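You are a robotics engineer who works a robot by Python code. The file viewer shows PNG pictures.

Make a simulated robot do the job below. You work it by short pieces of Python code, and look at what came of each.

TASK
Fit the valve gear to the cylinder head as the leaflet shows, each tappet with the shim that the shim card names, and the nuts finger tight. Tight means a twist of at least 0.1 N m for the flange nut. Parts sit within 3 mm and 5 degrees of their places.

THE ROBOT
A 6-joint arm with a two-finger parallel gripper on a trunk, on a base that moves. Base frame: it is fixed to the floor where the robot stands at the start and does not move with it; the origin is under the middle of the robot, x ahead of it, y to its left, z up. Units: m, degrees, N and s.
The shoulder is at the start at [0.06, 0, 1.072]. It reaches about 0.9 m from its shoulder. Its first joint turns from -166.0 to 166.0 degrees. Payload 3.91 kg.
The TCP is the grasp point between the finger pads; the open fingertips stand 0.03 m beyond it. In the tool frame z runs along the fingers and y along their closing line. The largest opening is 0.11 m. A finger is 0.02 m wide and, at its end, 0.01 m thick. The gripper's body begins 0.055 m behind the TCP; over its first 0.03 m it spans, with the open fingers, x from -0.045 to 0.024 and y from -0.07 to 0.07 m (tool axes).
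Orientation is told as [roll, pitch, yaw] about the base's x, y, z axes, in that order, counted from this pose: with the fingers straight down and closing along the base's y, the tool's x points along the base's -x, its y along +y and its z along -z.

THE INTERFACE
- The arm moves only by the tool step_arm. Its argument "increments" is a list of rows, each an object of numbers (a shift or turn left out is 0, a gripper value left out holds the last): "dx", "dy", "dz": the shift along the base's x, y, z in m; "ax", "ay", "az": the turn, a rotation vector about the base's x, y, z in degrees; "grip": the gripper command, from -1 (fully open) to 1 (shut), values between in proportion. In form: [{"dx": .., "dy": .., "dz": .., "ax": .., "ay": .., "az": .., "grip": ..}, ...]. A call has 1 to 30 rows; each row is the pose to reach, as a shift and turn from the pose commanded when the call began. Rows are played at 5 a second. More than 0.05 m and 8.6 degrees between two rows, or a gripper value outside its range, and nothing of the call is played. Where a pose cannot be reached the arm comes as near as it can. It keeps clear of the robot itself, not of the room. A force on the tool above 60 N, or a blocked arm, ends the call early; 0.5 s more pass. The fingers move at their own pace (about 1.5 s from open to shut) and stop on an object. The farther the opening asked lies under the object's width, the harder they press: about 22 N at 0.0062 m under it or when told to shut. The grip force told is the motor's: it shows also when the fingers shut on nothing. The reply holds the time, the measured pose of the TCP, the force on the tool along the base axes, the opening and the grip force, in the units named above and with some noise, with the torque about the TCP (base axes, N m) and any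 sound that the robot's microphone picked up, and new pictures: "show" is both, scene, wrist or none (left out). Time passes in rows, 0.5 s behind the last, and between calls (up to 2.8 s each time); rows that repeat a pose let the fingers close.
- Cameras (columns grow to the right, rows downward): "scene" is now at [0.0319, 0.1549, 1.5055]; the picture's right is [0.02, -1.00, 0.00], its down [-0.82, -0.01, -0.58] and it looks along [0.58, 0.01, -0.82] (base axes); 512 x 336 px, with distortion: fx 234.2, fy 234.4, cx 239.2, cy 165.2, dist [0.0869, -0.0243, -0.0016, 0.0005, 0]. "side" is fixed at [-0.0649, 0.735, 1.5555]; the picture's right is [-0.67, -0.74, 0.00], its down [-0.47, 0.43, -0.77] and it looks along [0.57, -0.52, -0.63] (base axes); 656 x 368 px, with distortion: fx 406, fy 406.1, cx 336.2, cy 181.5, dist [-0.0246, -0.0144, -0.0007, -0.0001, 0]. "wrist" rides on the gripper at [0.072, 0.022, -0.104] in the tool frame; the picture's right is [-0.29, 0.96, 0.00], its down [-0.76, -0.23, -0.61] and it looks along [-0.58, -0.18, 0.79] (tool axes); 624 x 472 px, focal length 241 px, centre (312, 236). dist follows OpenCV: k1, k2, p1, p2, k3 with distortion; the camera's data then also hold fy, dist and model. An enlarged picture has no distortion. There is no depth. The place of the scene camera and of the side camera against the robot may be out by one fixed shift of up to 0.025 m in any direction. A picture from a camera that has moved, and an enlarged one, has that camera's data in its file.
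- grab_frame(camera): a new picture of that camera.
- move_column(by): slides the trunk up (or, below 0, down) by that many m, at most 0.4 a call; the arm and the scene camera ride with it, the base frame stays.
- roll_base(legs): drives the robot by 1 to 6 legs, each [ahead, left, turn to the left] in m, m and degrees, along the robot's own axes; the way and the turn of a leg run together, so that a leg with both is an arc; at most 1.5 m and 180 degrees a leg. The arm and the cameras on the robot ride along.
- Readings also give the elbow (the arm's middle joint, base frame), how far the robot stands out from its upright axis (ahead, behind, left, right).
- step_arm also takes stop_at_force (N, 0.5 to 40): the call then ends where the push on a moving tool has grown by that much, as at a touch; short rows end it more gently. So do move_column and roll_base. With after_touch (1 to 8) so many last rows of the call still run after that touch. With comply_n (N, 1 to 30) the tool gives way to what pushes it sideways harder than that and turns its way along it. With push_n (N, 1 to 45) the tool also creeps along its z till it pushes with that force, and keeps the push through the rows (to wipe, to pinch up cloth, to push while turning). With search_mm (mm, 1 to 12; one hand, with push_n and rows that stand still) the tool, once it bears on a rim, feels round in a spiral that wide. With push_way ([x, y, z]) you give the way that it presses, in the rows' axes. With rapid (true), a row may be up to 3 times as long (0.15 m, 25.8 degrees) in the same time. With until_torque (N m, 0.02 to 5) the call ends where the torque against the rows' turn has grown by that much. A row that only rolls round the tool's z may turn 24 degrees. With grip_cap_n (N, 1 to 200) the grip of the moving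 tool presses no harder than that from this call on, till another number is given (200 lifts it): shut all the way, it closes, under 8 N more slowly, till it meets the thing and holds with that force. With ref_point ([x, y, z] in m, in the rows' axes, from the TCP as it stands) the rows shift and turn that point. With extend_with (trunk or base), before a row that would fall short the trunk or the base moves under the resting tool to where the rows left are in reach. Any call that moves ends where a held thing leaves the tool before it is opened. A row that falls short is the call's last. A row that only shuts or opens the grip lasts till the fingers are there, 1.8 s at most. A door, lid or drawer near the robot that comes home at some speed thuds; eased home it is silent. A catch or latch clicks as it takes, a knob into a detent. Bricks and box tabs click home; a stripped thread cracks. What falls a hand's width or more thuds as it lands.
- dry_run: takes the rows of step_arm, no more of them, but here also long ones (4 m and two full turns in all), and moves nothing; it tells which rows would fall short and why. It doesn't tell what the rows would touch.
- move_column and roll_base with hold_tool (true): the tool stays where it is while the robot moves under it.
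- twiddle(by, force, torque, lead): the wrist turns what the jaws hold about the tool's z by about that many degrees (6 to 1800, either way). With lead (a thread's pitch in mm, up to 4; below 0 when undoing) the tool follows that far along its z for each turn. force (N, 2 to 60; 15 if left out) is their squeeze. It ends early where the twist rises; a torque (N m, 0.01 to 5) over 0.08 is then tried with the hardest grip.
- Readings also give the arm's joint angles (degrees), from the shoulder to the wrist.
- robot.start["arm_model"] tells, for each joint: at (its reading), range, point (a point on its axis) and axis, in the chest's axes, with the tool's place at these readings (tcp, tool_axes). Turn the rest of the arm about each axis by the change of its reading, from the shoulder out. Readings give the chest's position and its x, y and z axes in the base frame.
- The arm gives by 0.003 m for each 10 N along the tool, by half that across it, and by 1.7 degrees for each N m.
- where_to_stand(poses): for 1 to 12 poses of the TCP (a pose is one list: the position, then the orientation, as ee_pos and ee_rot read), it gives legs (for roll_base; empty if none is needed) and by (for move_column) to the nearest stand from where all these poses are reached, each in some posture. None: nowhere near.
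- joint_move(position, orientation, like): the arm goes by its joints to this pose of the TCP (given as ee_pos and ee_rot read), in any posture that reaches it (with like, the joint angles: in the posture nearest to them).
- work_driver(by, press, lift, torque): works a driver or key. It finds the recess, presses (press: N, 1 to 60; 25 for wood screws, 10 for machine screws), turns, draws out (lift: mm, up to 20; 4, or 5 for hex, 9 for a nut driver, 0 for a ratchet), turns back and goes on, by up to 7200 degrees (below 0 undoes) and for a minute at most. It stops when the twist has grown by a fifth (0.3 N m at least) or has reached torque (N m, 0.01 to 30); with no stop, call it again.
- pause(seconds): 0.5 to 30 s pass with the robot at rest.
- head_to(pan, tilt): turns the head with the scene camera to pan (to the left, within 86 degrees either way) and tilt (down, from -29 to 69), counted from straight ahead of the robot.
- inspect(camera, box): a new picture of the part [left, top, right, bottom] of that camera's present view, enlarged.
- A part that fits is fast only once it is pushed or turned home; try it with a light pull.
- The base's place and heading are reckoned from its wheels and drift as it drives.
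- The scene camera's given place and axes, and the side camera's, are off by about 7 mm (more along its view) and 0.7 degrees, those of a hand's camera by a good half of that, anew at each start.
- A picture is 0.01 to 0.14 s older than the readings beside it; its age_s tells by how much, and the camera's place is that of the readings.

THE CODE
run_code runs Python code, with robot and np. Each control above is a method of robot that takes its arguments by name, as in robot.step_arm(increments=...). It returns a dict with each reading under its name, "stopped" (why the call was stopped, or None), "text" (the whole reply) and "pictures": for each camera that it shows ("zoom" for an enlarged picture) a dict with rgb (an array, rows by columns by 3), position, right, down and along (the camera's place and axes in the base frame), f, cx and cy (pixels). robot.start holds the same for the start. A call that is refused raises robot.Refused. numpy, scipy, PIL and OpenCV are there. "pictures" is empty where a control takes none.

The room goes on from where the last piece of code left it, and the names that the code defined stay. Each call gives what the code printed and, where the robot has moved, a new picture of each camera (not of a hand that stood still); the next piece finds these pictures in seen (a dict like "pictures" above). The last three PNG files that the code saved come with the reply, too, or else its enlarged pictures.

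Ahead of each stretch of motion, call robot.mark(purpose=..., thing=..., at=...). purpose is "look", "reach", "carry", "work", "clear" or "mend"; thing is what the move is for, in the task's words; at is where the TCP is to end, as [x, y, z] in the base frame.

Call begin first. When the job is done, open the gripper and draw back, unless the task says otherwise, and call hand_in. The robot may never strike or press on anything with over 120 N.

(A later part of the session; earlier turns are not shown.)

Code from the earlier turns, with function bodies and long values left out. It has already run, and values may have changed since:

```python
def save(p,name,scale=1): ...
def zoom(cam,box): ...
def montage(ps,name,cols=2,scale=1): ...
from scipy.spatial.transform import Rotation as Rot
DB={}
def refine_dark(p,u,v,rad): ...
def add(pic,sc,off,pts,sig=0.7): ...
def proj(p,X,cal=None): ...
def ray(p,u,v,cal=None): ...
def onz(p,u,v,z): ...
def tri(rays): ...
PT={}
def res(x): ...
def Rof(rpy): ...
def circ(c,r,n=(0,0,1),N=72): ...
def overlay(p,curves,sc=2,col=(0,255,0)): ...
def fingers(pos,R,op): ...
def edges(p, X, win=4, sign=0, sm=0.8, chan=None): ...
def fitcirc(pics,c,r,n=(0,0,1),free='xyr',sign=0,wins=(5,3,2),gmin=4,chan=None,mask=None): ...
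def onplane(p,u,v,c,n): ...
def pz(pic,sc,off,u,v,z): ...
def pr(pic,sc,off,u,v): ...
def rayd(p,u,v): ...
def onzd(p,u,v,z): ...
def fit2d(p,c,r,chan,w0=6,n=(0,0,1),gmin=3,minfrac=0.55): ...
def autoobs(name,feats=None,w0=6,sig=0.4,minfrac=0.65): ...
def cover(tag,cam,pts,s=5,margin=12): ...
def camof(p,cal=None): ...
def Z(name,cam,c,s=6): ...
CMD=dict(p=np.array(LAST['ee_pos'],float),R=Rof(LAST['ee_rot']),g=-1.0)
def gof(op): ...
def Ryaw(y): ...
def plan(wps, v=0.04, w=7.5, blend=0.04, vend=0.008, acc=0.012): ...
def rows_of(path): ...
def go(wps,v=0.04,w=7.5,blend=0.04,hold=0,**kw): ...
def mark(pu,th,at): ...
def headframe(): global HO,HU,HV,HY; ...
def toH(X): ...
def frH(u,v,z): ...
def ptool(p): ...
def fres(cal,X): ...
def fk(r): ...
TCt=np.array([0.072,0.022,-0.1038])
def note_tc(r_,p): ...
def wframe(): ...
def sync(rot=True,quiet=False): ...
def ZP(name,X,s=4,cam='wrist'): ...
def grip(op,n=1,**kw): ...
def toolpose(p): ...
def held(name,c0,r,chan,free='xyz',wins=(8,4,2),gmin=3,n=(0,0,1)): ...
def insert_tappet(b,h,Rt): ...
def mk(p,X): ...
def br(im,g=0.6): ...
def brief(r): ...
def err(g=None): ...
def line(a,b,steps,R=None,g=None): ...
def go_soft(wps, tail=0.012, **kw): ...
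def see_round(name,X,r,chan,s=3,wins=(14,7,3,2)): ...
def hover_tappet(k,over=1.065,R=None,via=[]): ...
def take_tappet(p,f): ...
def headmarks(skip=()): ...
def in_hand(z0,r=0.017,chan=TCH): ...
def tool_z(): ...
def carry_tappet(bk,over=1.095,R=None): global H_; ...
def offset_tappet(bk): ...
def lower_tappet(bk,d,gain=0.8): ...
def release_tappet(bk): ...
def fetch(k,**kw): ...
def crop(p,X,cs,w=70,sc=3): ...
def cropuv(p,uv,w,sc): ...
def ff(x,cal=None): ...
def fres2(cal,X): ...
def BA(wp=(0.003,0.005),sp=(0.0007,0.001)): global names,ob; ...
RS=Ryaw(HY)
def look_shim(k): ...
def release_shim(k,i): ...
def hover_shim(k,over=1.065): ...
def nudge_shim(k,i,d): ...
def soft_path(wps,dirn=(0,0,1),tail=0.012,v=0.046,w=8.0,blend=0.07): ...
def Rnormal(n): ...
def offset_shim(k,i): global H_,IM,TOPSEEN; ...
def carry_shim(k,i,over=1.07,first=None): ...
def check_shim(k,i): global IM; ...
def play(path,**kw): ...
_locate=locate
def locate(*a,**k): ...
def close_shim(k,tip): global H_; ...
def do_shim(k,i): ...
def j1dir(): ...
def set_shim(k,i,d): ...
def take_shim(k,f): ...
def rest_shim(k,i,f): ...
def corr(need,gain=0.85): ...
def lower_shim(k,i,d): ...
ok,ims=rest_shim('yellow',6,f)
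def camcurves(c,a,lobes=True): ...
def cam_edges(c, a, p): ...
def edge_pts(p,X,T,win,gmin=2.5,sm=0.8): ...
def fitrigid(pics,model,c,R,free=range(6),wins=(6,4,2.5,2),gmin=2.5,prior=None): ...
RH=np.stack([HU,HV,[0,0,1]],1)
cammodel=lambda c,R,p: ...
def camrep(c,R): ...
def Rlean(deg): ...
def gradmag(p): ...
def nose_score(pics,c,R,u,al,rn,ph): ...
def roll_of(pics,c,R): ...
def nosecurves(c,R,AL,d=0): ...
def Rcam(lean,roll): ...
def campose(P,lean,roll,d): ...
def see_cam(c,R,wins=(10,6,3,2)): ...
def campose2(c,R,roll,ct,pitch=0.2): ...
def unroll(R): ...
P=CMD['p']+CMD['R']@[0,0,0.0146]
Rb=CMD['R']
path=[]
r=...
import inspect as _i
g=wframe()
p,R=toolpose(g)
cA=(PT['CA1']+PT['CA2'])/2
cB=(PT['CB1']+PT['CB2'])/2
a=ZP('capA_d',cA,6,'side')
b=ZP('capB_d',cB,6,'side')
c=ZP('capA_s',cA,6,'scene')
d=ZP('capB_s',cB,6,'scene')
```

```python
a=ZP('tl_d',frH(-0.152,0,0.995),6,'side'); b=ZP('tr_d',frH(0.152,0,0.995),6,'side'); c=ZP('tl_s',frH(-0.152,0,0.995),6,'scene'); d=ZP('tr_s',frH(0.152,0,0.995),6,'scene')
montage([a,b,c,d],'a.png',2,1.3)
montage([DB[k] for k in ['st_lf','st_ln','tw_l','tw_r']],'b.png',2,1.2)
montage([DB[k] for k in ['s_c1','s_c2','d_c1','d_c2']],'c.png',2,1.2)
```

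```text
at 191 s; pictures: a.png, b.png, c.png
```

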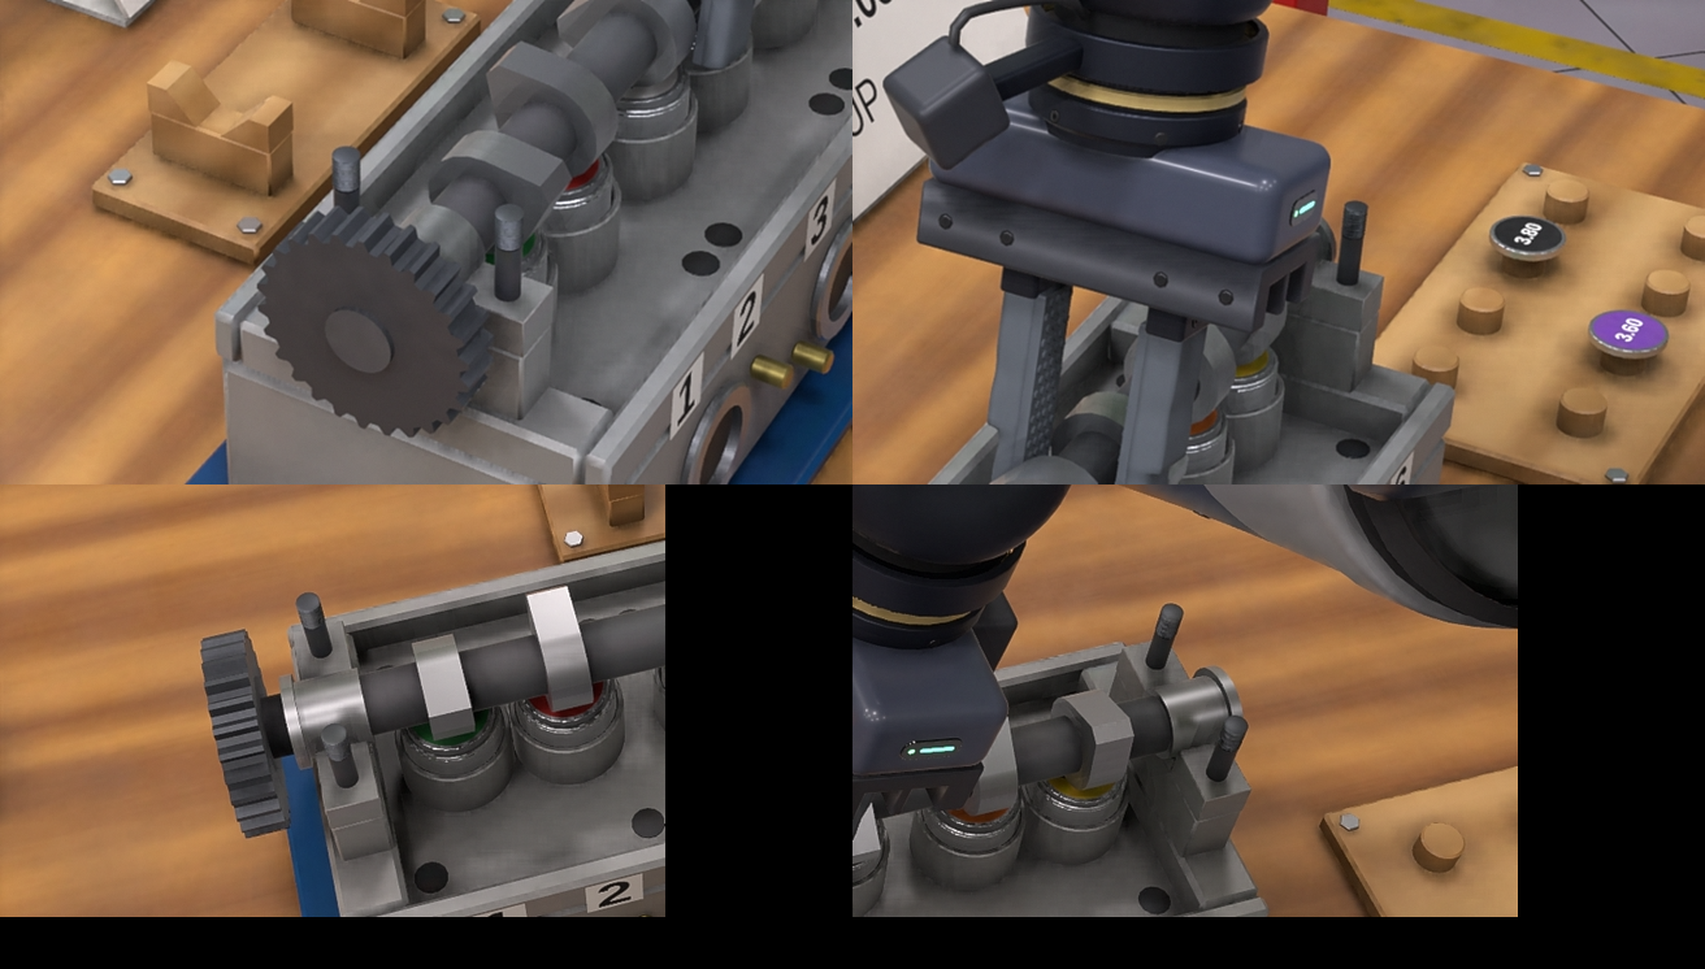

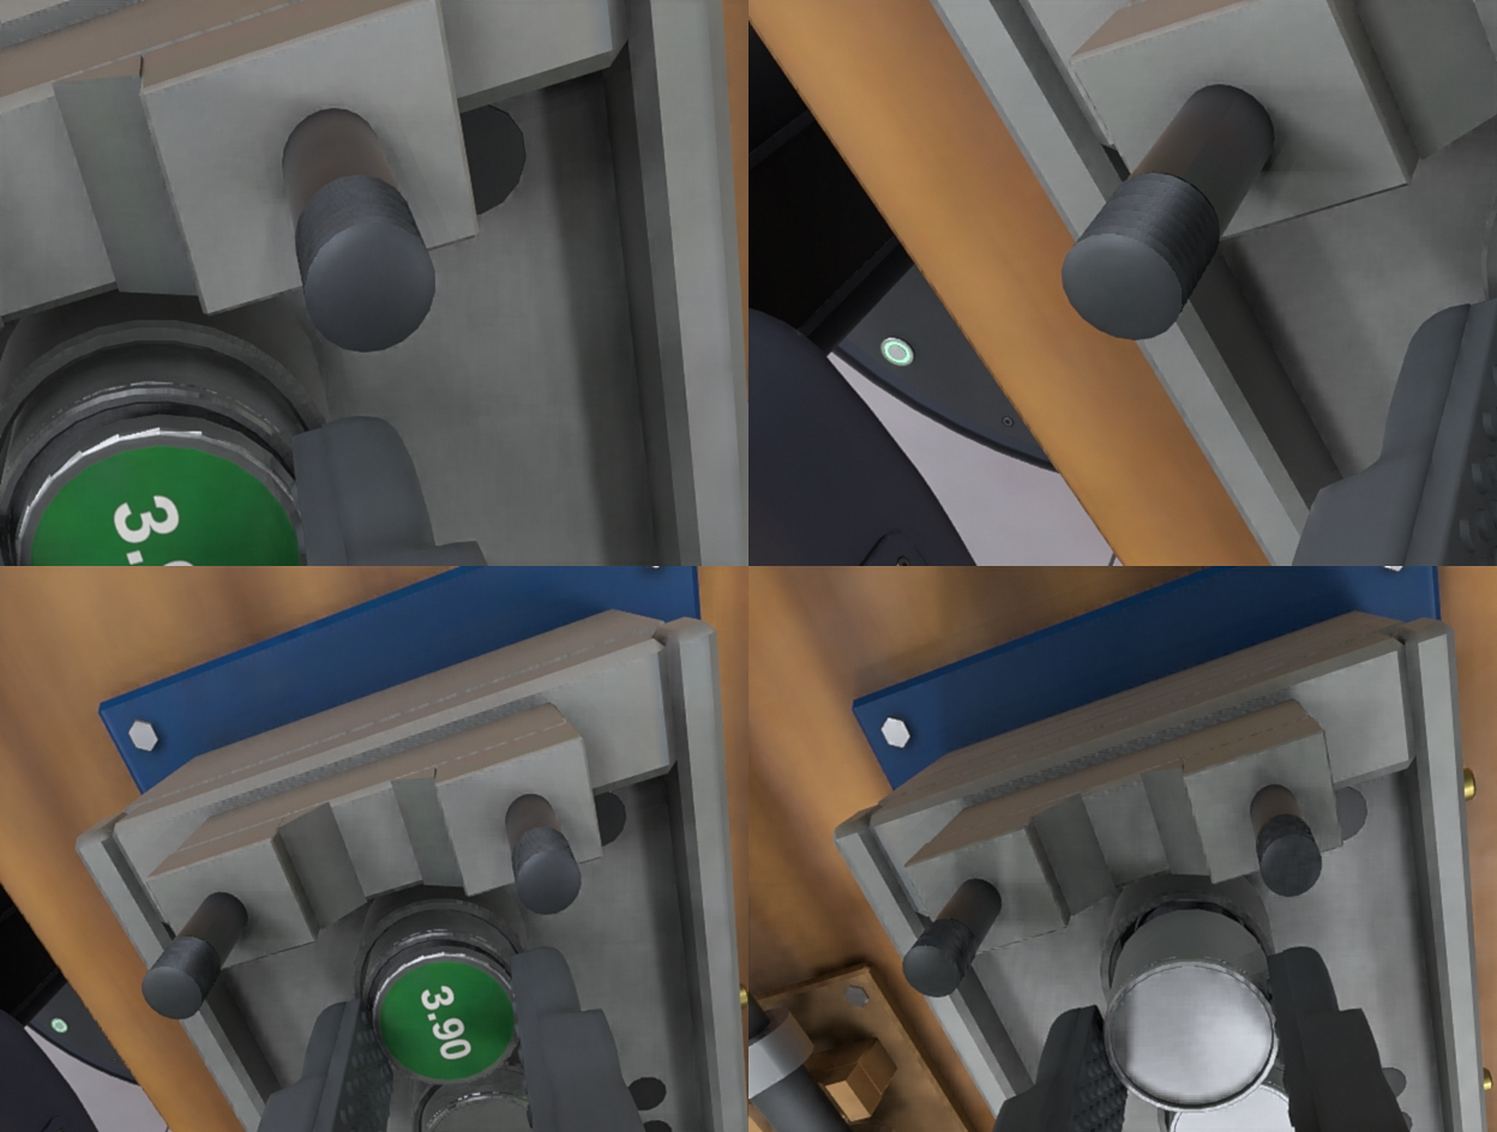

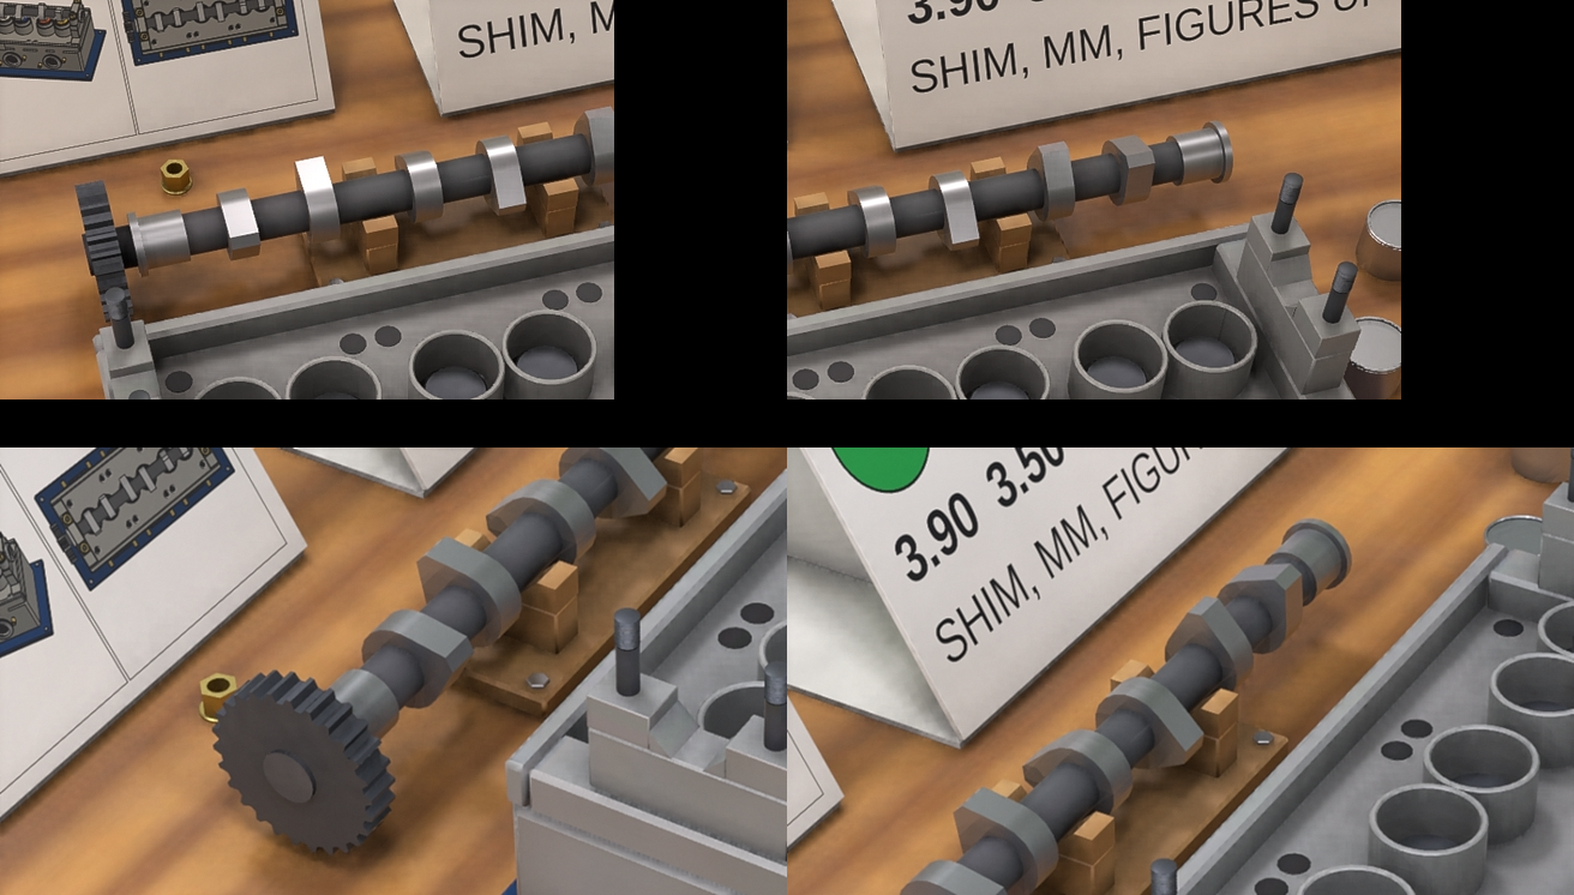

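```python
def capyaw(h1,h2): 
    d=h1-h2; return np.degrees(np.arctan2(d[1],d[0]))-90
yA=capyaw(PT['CA1'],PT['CA2']); print(yA,toH(cA))
p0=CMD['p'].copy(); zt=CMD['R'][:,2]
w1=p0-zt*0.016; w2=frH(0,0,1.052)
path1=plan([(w1,None,0.046),(w2,Rlean(4),0.06),(frH(-0.03,0,1.078),RS,0.07),(frH(-0.25,0.06,1.075),Ryaw(yA),0.088),(np.r_[cA[:2],0.965],None,None),(np.r_[cA[:2],0.923],None,None)],v=0.044,w=8,blend=0.05,vend=0.008,acc=0.009)
print(len(path1))
for p,R,g in path1: print(np.round(toH(p+R@[0,0,.03]),4), round(float(np.degrees(np.arccos(-R[2,2]))),1), round((1-g)*0.055,3))
print(robot.dry_run(increments=rows_of(path1))['text'][:300])
```

```text
-81.25893527893342 [-0.323   0.0964  0.8764]
17
[-0.0028  0.0003  0.9779] 12.5 0.038
[-0.0014  0.0003  0.993 ] 10.7 0.049
[-0.0027  0.0001  1.0136] 6.0 0.057
[-0.0197  0.0001  1.0381] 1.5 0.066
[-0.0572  0.0074  1.0476] 0.0 0.072
[-0.0996  0.019   1.0471] 0.0 0.076
[-0.1419  0.0305  1.0465] 0.0 0.079
[-0.1843  0.0421  1.0459] 0.0 0.083
[-0.2252  0.0536  1.0427] 0.0 0.086
[-0.2582  0.0651  1.0258] 0.0 0.088
[-0.281   0.0755  0.9983] 0.0 0.088
[-0.2989  0.0844  0.9713] 0.0 0.088
[-0.3138  0.0918  0.9486] 0.0 0.088
[-0.3215  0.0957  0.9286] 0.0 0.088
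[-0.323   0.0964  0.9117] 0.0 0.088
[-0.323   0.0964  0.8997] 0.0 0.088
[-0.323   0.0964  0.893 ] 0.0 0.088
every row is in reach
at 191 s; pictures: scene, wrist, side
```

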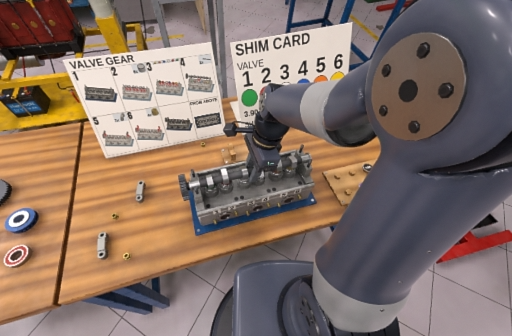

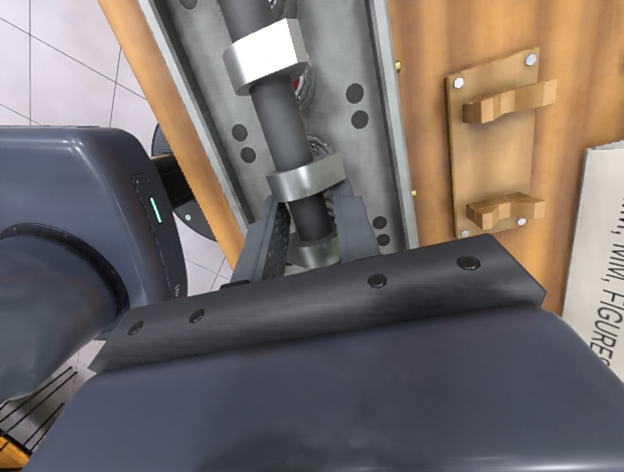

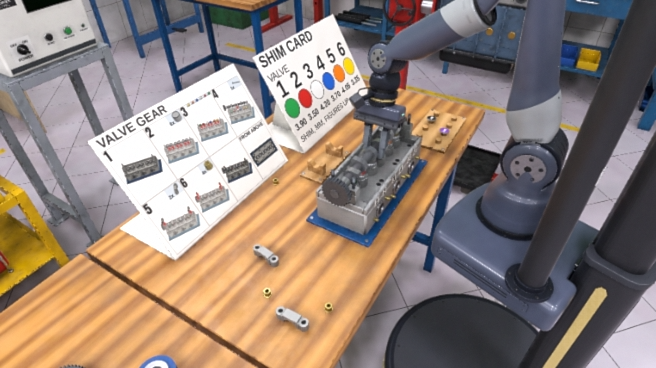

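```python
path1=plan([(w1,None,0.048),(w2,Rlean(4),0.06),(frH(-0.03,0,1.080),RS,0.07),(frH(-0.25,0.06,1.078),Ryaw(yA),0.088),(np.r_[cA[:2],0.965],None,None),(np.r_[cA[:2],0.923],None,None)],v=0.044,w=8,blend=0.05,vend=0.008,acc=0.006)
mark('reach','bearing cap',np.r_[cA[:2],0.895])
play(path1)
print(err())
a=ZP('ca_1',PT['CA1'],6); b=ZP('ca_2',PT['CA2'],6); c=ZP('ca_0',cA,3)
montage([a,b,c],'a.png',2,1.2)
```

```text
t 195.7 pos [0.4619, 0.4707, 0.9225] rot [0.0, 0.0, -81.2] F [-0.1, 0.8, -0.6] M [0.0, 0.02, 0.03] op 0.0883 gf 0.1 | cmd [0.4633 0.47   0.923 ]
(array([-0.001 ,  0.0007,  0.0001]), array([-0.1713, -0.0621,  0.1439]))
at 196 s; pictures: scene, wrist, side, a.png
```

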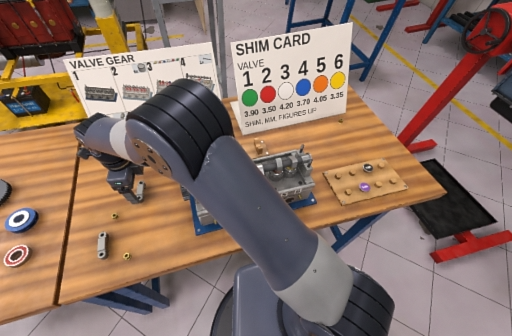

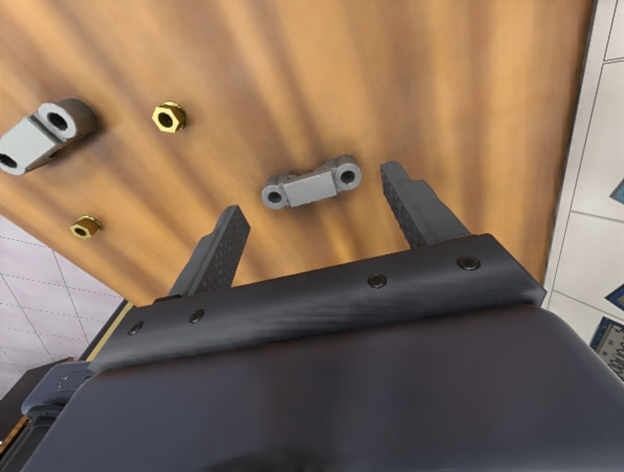

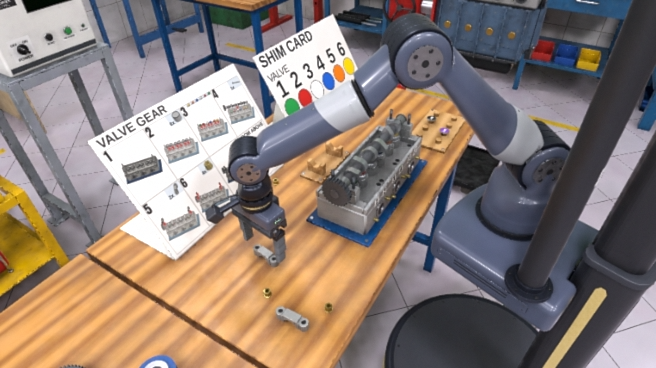

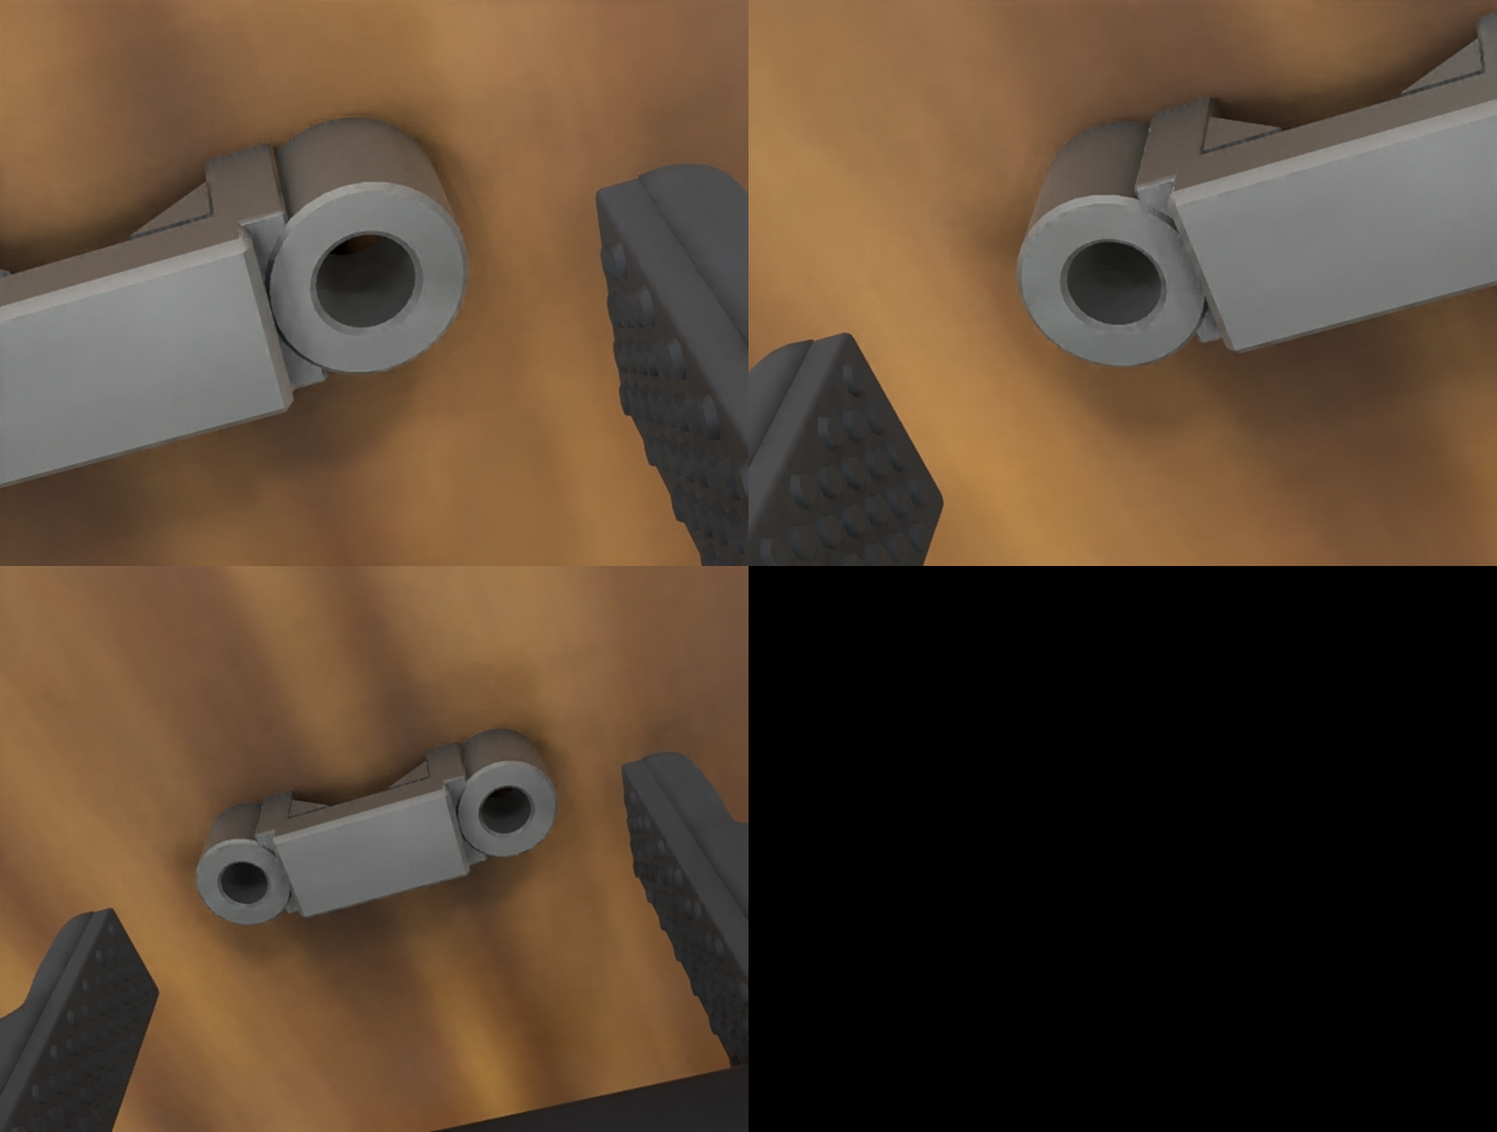

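```python
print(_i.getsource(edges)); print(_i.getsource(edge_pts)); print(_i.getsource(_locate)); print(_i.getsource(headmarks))
GR=(.58,.58,.58)
res={}
for nm,k in(('ca_1','CA1'),('ca_2','CA2')):
    c0=onz(DB[nm],[365/1.2,279/1.2] if k=='CA1' else [(1113-749)/1.2,282/1.2],0.8760)
    c,r,n,q=fitcirc([nm],c0,0.0045,free='xyr',chan=GR,wins=(5,3,2),gmin=3); res[k]=c; print(k,c,r,q)
print(np.linalg.norm(res['CA1']-res['CA2']),capyaw(res['CA1'],res['CA2']))
ims=[overlay(DB[nm],[circ(res[k],0.0045,(0,0,1)),circ(res[k],0.0092,(0,0,1)),circ(res[k]-[0,0,0.0167],0.0092,(0,0,1))],1.5) for nm,k in(('ca_1','CA1'),('ca_2','CA2'))]
montage(ims,'a.png',2)
a=ZP('cb_w1',PT['CB1'],6); b=ZP('n1_w',PT['nut1'],6); c=ZP('n2_w',PT['nut2'],6); d=ZP('cb_w2',PT['CB2'],6)
montage([a,b,c,d],'b.png',2,1.2)
```

```text
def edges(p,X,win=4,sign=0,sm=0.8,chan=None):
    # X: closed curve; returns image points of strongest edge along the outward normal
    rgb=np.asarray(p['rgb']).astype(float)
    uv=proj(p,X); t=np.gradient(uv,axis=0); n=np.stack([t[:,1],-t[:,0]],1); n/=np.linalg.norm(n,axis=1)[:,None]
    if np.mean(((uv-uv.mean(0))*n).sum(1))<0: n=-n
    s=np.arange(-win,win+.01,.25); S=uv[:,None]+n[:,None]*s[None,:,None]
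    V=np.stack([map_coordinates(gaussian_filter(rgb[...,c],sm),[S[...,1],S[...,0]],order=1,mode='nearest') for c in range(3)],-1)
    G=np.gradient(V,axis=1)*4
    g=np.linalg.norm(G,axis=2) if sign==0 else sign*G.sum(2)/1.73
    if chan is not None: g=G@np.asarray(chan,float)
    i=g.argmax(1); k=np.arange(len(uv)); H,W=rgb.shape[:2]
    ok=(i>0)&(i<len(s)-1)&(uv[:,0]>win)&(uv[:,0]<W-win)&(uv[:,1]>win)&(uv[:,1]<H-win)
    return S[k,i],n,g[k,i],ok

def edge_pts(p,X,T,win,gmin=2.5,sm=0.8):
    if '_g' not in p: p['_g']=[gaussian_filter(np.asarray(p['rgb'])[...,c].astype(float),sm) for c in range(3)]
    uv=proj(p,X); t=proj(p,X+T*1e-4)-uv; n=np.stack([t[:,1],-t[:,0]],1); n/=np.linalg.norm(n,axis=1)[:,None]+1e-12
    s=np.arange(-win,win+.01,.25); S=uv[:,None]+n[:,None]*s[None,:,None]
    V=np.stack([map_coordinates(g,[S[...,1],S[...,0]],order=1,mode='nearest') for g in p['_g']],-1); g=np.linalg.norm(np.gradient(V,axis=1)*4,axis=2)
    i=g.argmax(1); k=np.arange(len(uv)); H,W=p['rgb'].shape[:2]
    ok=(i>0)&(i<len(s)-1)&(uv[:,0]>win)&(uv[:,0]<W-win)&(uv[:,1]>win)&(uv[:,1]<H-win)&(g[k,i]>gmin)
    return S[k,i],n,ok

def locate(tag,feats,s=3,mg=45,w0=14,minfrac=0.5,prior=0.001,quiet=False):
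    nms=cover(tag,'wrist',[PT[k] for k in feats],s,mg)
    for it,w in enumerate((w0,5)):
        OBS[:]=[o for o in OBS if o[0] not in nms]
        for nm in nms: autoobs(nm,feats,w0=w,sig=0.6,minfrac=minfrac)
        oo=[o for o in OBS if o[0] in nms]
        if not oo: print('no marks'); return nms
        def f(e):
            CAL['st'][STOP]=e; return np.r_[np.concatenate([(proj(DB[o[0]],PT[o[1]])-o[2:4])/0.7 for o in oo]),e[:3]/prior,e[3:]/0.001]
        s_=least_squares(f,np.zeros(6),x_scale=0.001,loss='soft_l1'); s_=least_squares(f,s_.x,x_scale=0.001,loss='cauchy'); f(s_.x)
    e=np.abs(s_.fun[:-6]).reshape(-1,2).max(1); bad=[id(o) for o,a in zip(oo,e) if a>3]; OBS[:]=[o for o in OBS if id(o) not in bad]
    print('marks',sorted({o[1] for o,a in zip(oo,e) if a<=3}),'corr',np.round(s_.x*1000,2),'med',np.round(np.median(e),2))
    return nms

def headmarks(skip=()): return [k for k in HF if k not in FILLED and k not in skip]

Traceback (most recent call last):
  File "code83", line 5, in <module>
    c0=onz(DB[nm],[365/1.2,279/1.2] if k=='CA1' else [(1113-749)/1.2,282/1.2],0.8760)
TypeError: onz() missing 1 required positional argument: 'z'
at 196 s; pictures: none, as the robot has not moved
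```

```python
res={}
for nm,k in(('ca_1','CA1'),('ca_2','CA2')):
    c0=onz(DB[nm],*([365/1.2,279/1.2] if k=='CA1' else [(1113-749)/1.2,282/1.2]),0.8760)
    c,r,n,q=fitcirc([nm],c0,0.0045,free='xyr',chan=GR,wins=(5,3,2),gmin=3); res[k]=c; print(k,c,r,q)
print(np.linalg.norm(res['CA1']-res['CA2']),capyaw(res['CA1'],res['CA2']))
ims=[overlay(DB[nm],[circ(res[k],0.0045,(0,0,1)),circ(res[k],0.0092,(0,0,1)),circ(res[k]-[0,0,0.0167],0.0092,(0,0,1))],1.5) for nm,k in(('ca_1','CA1'),('ca_2','CA2'))]
montage(ims,'a.png',2)
a=ZP('cb_w1',PT['CB1'],6); b=ZP('n1_w',PT['nut1'],6); c=ZP('n2_w',PT['nut2'],6)
montage([a,b,c],'b.png',2,1.2)
```

```text
CA1 [0.4883 0.4741 0.876 ] 0.004581929647171031 (73, 0.02)
CA2 [0.4366 0.4661 0.876 ] 0.004595696179168739 (73, 0.04)
0.0522799753163435 -81.14813911399983
at 196 s; pictures: a.png, b.png
```

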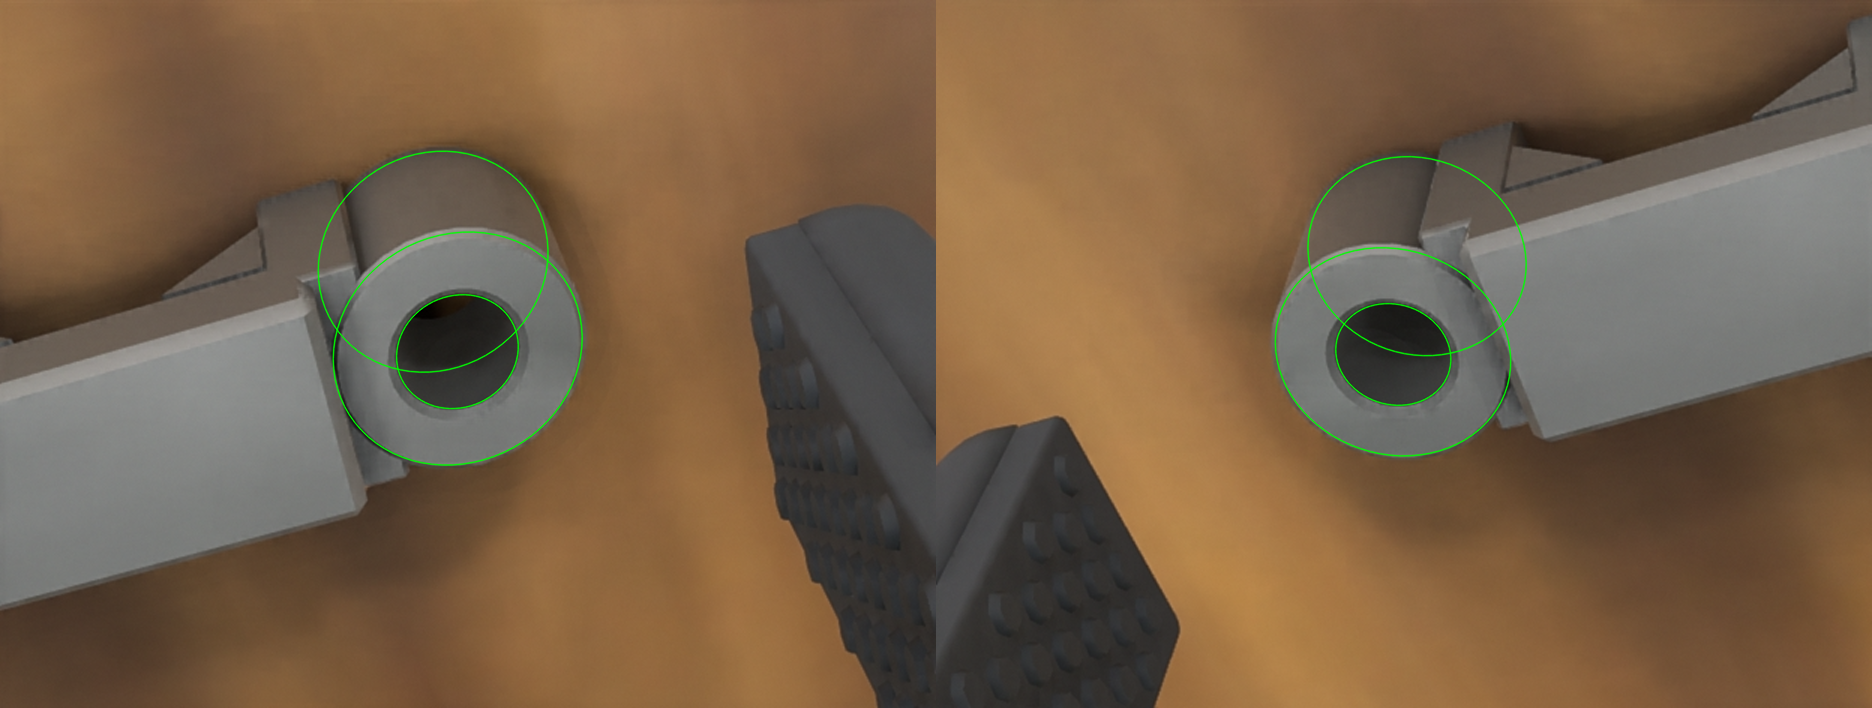

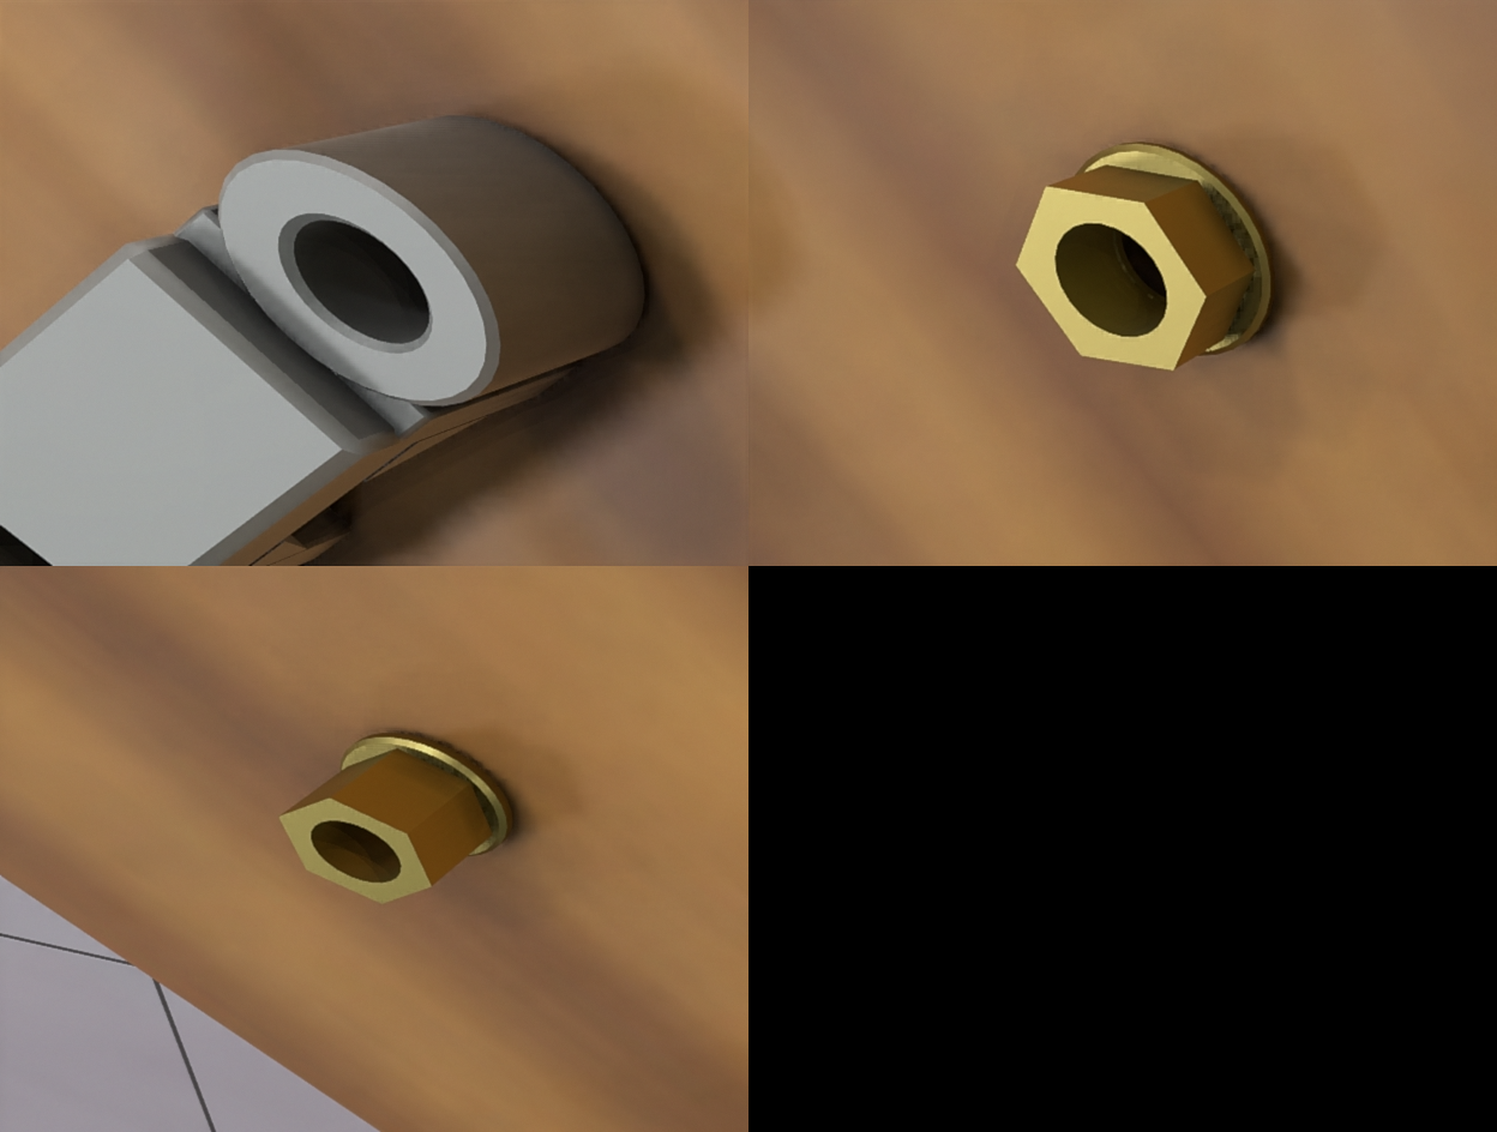

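```python
tp,tR=toolpose(DB['ca_1']); cc=(res['CA1']+res['CA2'])/2
d=cc-tp; d[2]=0; d+=np.array([0,0.0003,0]); print(d)
tgt=CMD['p']+d; tgt[2]=0.8935
mark('reach','bearing cap',tgt)
r=play(line(CMD['p'].copy(),tgt,[0.16,0.32,0.48,0.64,0.8,0.93,1.0],g=gof(0.082)),stop_at_force=5)
if not r['stopped']:
    grip(0.065,2)
    print(err())
a=ZP('ca_3',cc,2.5); save(a,'a.png',1.5)
```

```text
[ 0.0002 -0.0003  0.    ]
t 197.8 pos [0.4632, 0.4691, 0.8935] rot [0.0, 0.0, -81.2] F [-1.0, 0.1, -0.3] M [0.02, -0.01, 0.0] op 0.0822 gf 0.0 | cmd [0.4635 0.4697 0.8935]
t 198.5 pos [0.4633, 0.4689, 0.8937] rot [-0.1, -0.1, -81.2] F [0.2, 0.4, 0.2] M [0.0, -0.03, 0.0] op 0.0704 gf 19.4 | cmd [0.4635 0.4697 0.8935]
   > mean force: [0.1, 0.24, 0.07]
(array([-0.0006,  0.0005, -0.0006]), array([-0.3081, -0.0249,  0.1086]))
at 199 s; pictures: scene, wrist, side, a.png
```

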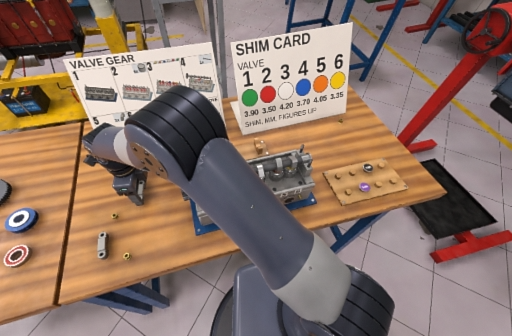

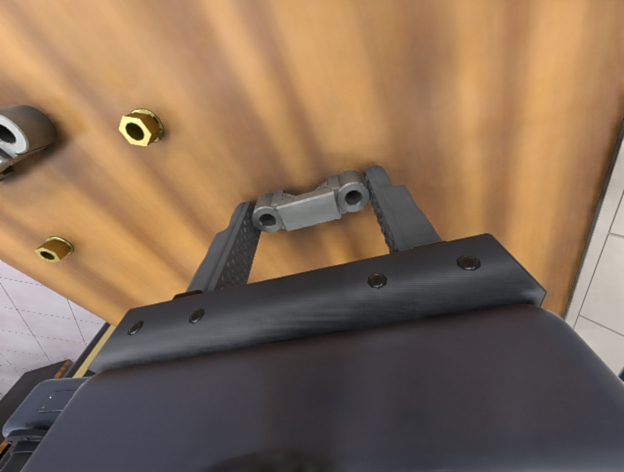

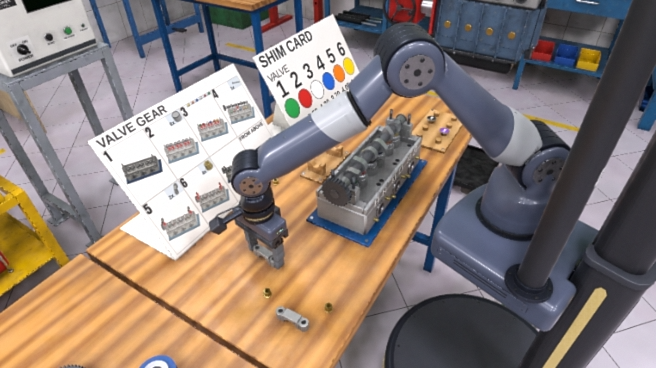

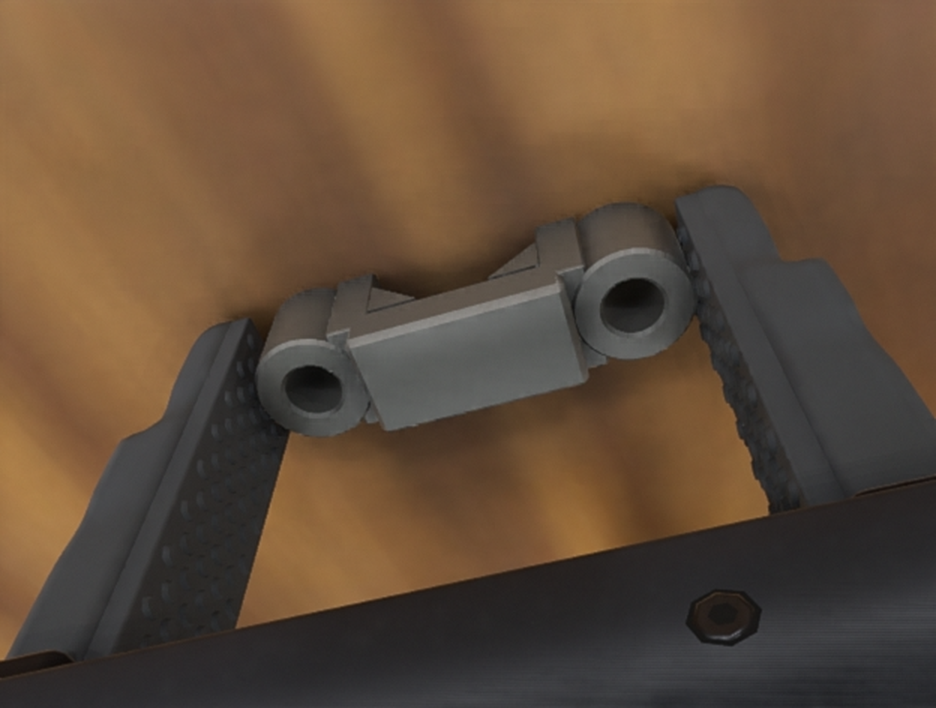

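```python
def capheld(tag,c0=np.array([0,0,0.0165]),show=True):
    g=wframe(); tp,tR=toolpose(g); out=[]; ims=[]
    for s in(1,-1):
        ct=c0+[0,s*0.026,0]; nm='%s_%d'%(tag,s); ZP(nm,tp+tR@(ct+[0,0,0.005]),6); out.append((nm,ct))
    z=c0[2]
    for it in range(3):
        cs=[held(nm,np.r_[ct[:2],z],0.00457,GR,free='xyr',wins=(10,5,3,2) if it==0 else (4,2)) for nm,ct in out]
        L=np.linalg.norm(cs[0][0]-cs[1][0]); 
        out=[(nm,TCt+(c[0]-TCt)*0.052/L) for (nm,_),c in zip(out,cs)]; z=out[0][1][2]
    h=[c[0] for c in cs]
    print('holes',np.round(np.array(h)*1000,2).tolist(),'r',[round(c[1]*1000,3) for c in cs],[c[3] for c in cs],'yaw',round(float(np.degrees(np.arctan2(h[0][0]-h[1][0],h[0][1]-h[1][1]))),2))
    if show:
        montage([overlay(ptool(DB[nm]),[circ(c,0.00457),circ(c,0.0095),circ(c+[0,0,0.0163],0.0095),circ(c+[0,0,0.0163],0.00457)],1.4) for (nm,_),c in zip(out,h)],'a.png',2)
    return np.array(h)
hA0=capheld('hA0')
ZP('n1_w2',PT['nut1'],6); ZP('n2_w2',PT['nut2'],6);
```

```text
holes [[1.05, 25.95, 16.84], [0.9, -26.05, 16.84]] r [np.float64(4.682), np.float64(4.577)] [(66, 0.3), (65, 0.17)] yaw 0.16
at 199 s; pictures: a.png
```

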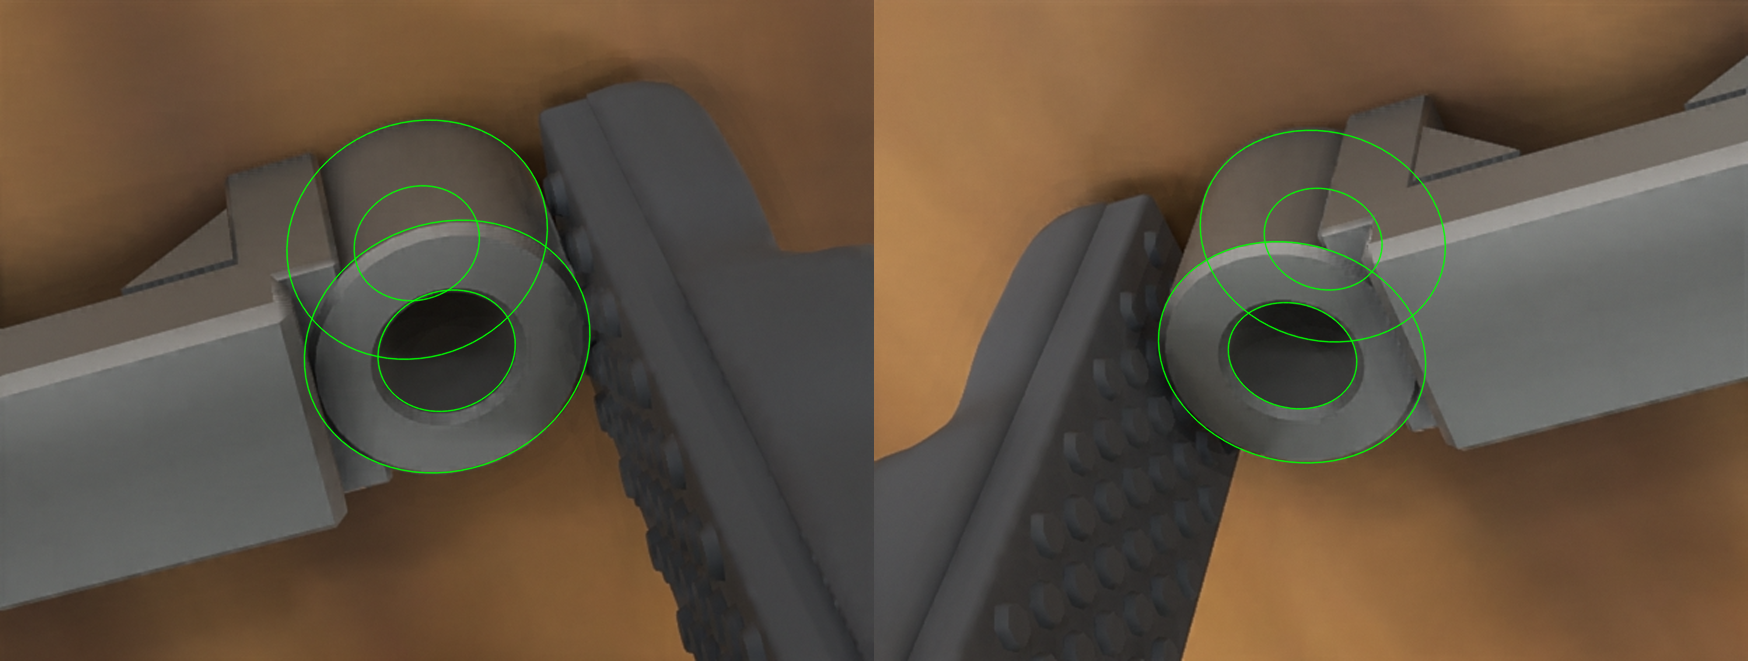

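```python
SL=(PT['SLF']+PT['SLN'])/2; print(toH(PT['SLF']),toH(PT['SLN']),toH(PT['SRF']),toH(PT['SRN']))
RA=Ryaw(HY+0.16*0)   # yaw sign is set after the measurement above the studs
cb=hA0.mean(0)+[0,0,0.0163]
hov=SL+[0,0,0.007]-RA@cb
p0=CMD['p'].copy()
path=soft_path([(p0+[0,0,0.05],None,None),(frH(-0.27,0.065,1.075),RA,None),(np.r_[hov[:2],1.092],None,None),(hov,None,None)],tail=0.010,v=0.044,blend=0.06)
for p,R,g in path: print(np.round(toH(p+R@cb),4))
mark('carry','bearing cap',hov-[0,0,0.035])
play(path)
hA1=capheld('hA1')
a=ZP('sA_f',PT['SLF'],6); b=ZP('sA_n',PT['SLN'],6); montage([a,b],'b.png',2,1.4)
```

```text
[-0.1516  0.0264  1.0161] [-0.1517 -0.0258  1.016 ] [0.152  0.0261 1.0161] [ 0.152  -0.0258  1.0161]
[-0.3237  0.0965  0.87  ]
[-0.3235  0.0965  0.8909]
[-0.3184  0.0934  0.922 ]
[-0.3038  0.0846  0.96  ]
[-0.2879  0.0751  0.9983]
[-0.2661  0.0627  1.0277]
[-0.2366  0.0464  1.0451]
[-0.204   0.0287  1.0514]
[-0.1764  0.0137  1.0553]
[-0.1562  0.0027  1.0565]
[-0.1516  0.0003  1.0443]
[-0.1516  0.0003  1.0331]
[-0.1516  0.0003  1.0281]
[-0.1516  0.0003  1.0248]
[-0.1516  0.0003  1.0231]
t 202.0 pos [0.4196, 0.277, 1.0558] rot [0.0, -0.1, -73.5] F [0.2, -0.3, -0.7] M [0.03, 0.02, 0.0] op 0.0704 gf 18.9 | cmd [0.4211 0.2773 1.0562]
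holes [[0.94, 25.98, 16.72], [0.94, -26.02, 16.72]] r [np.float64(4.56), np.float64(4.567)] [(70, 0.12), (70, 0.17)] yaw -0.01
at 202 s; pictures: scene, wrist, side, a.png, b.png
```

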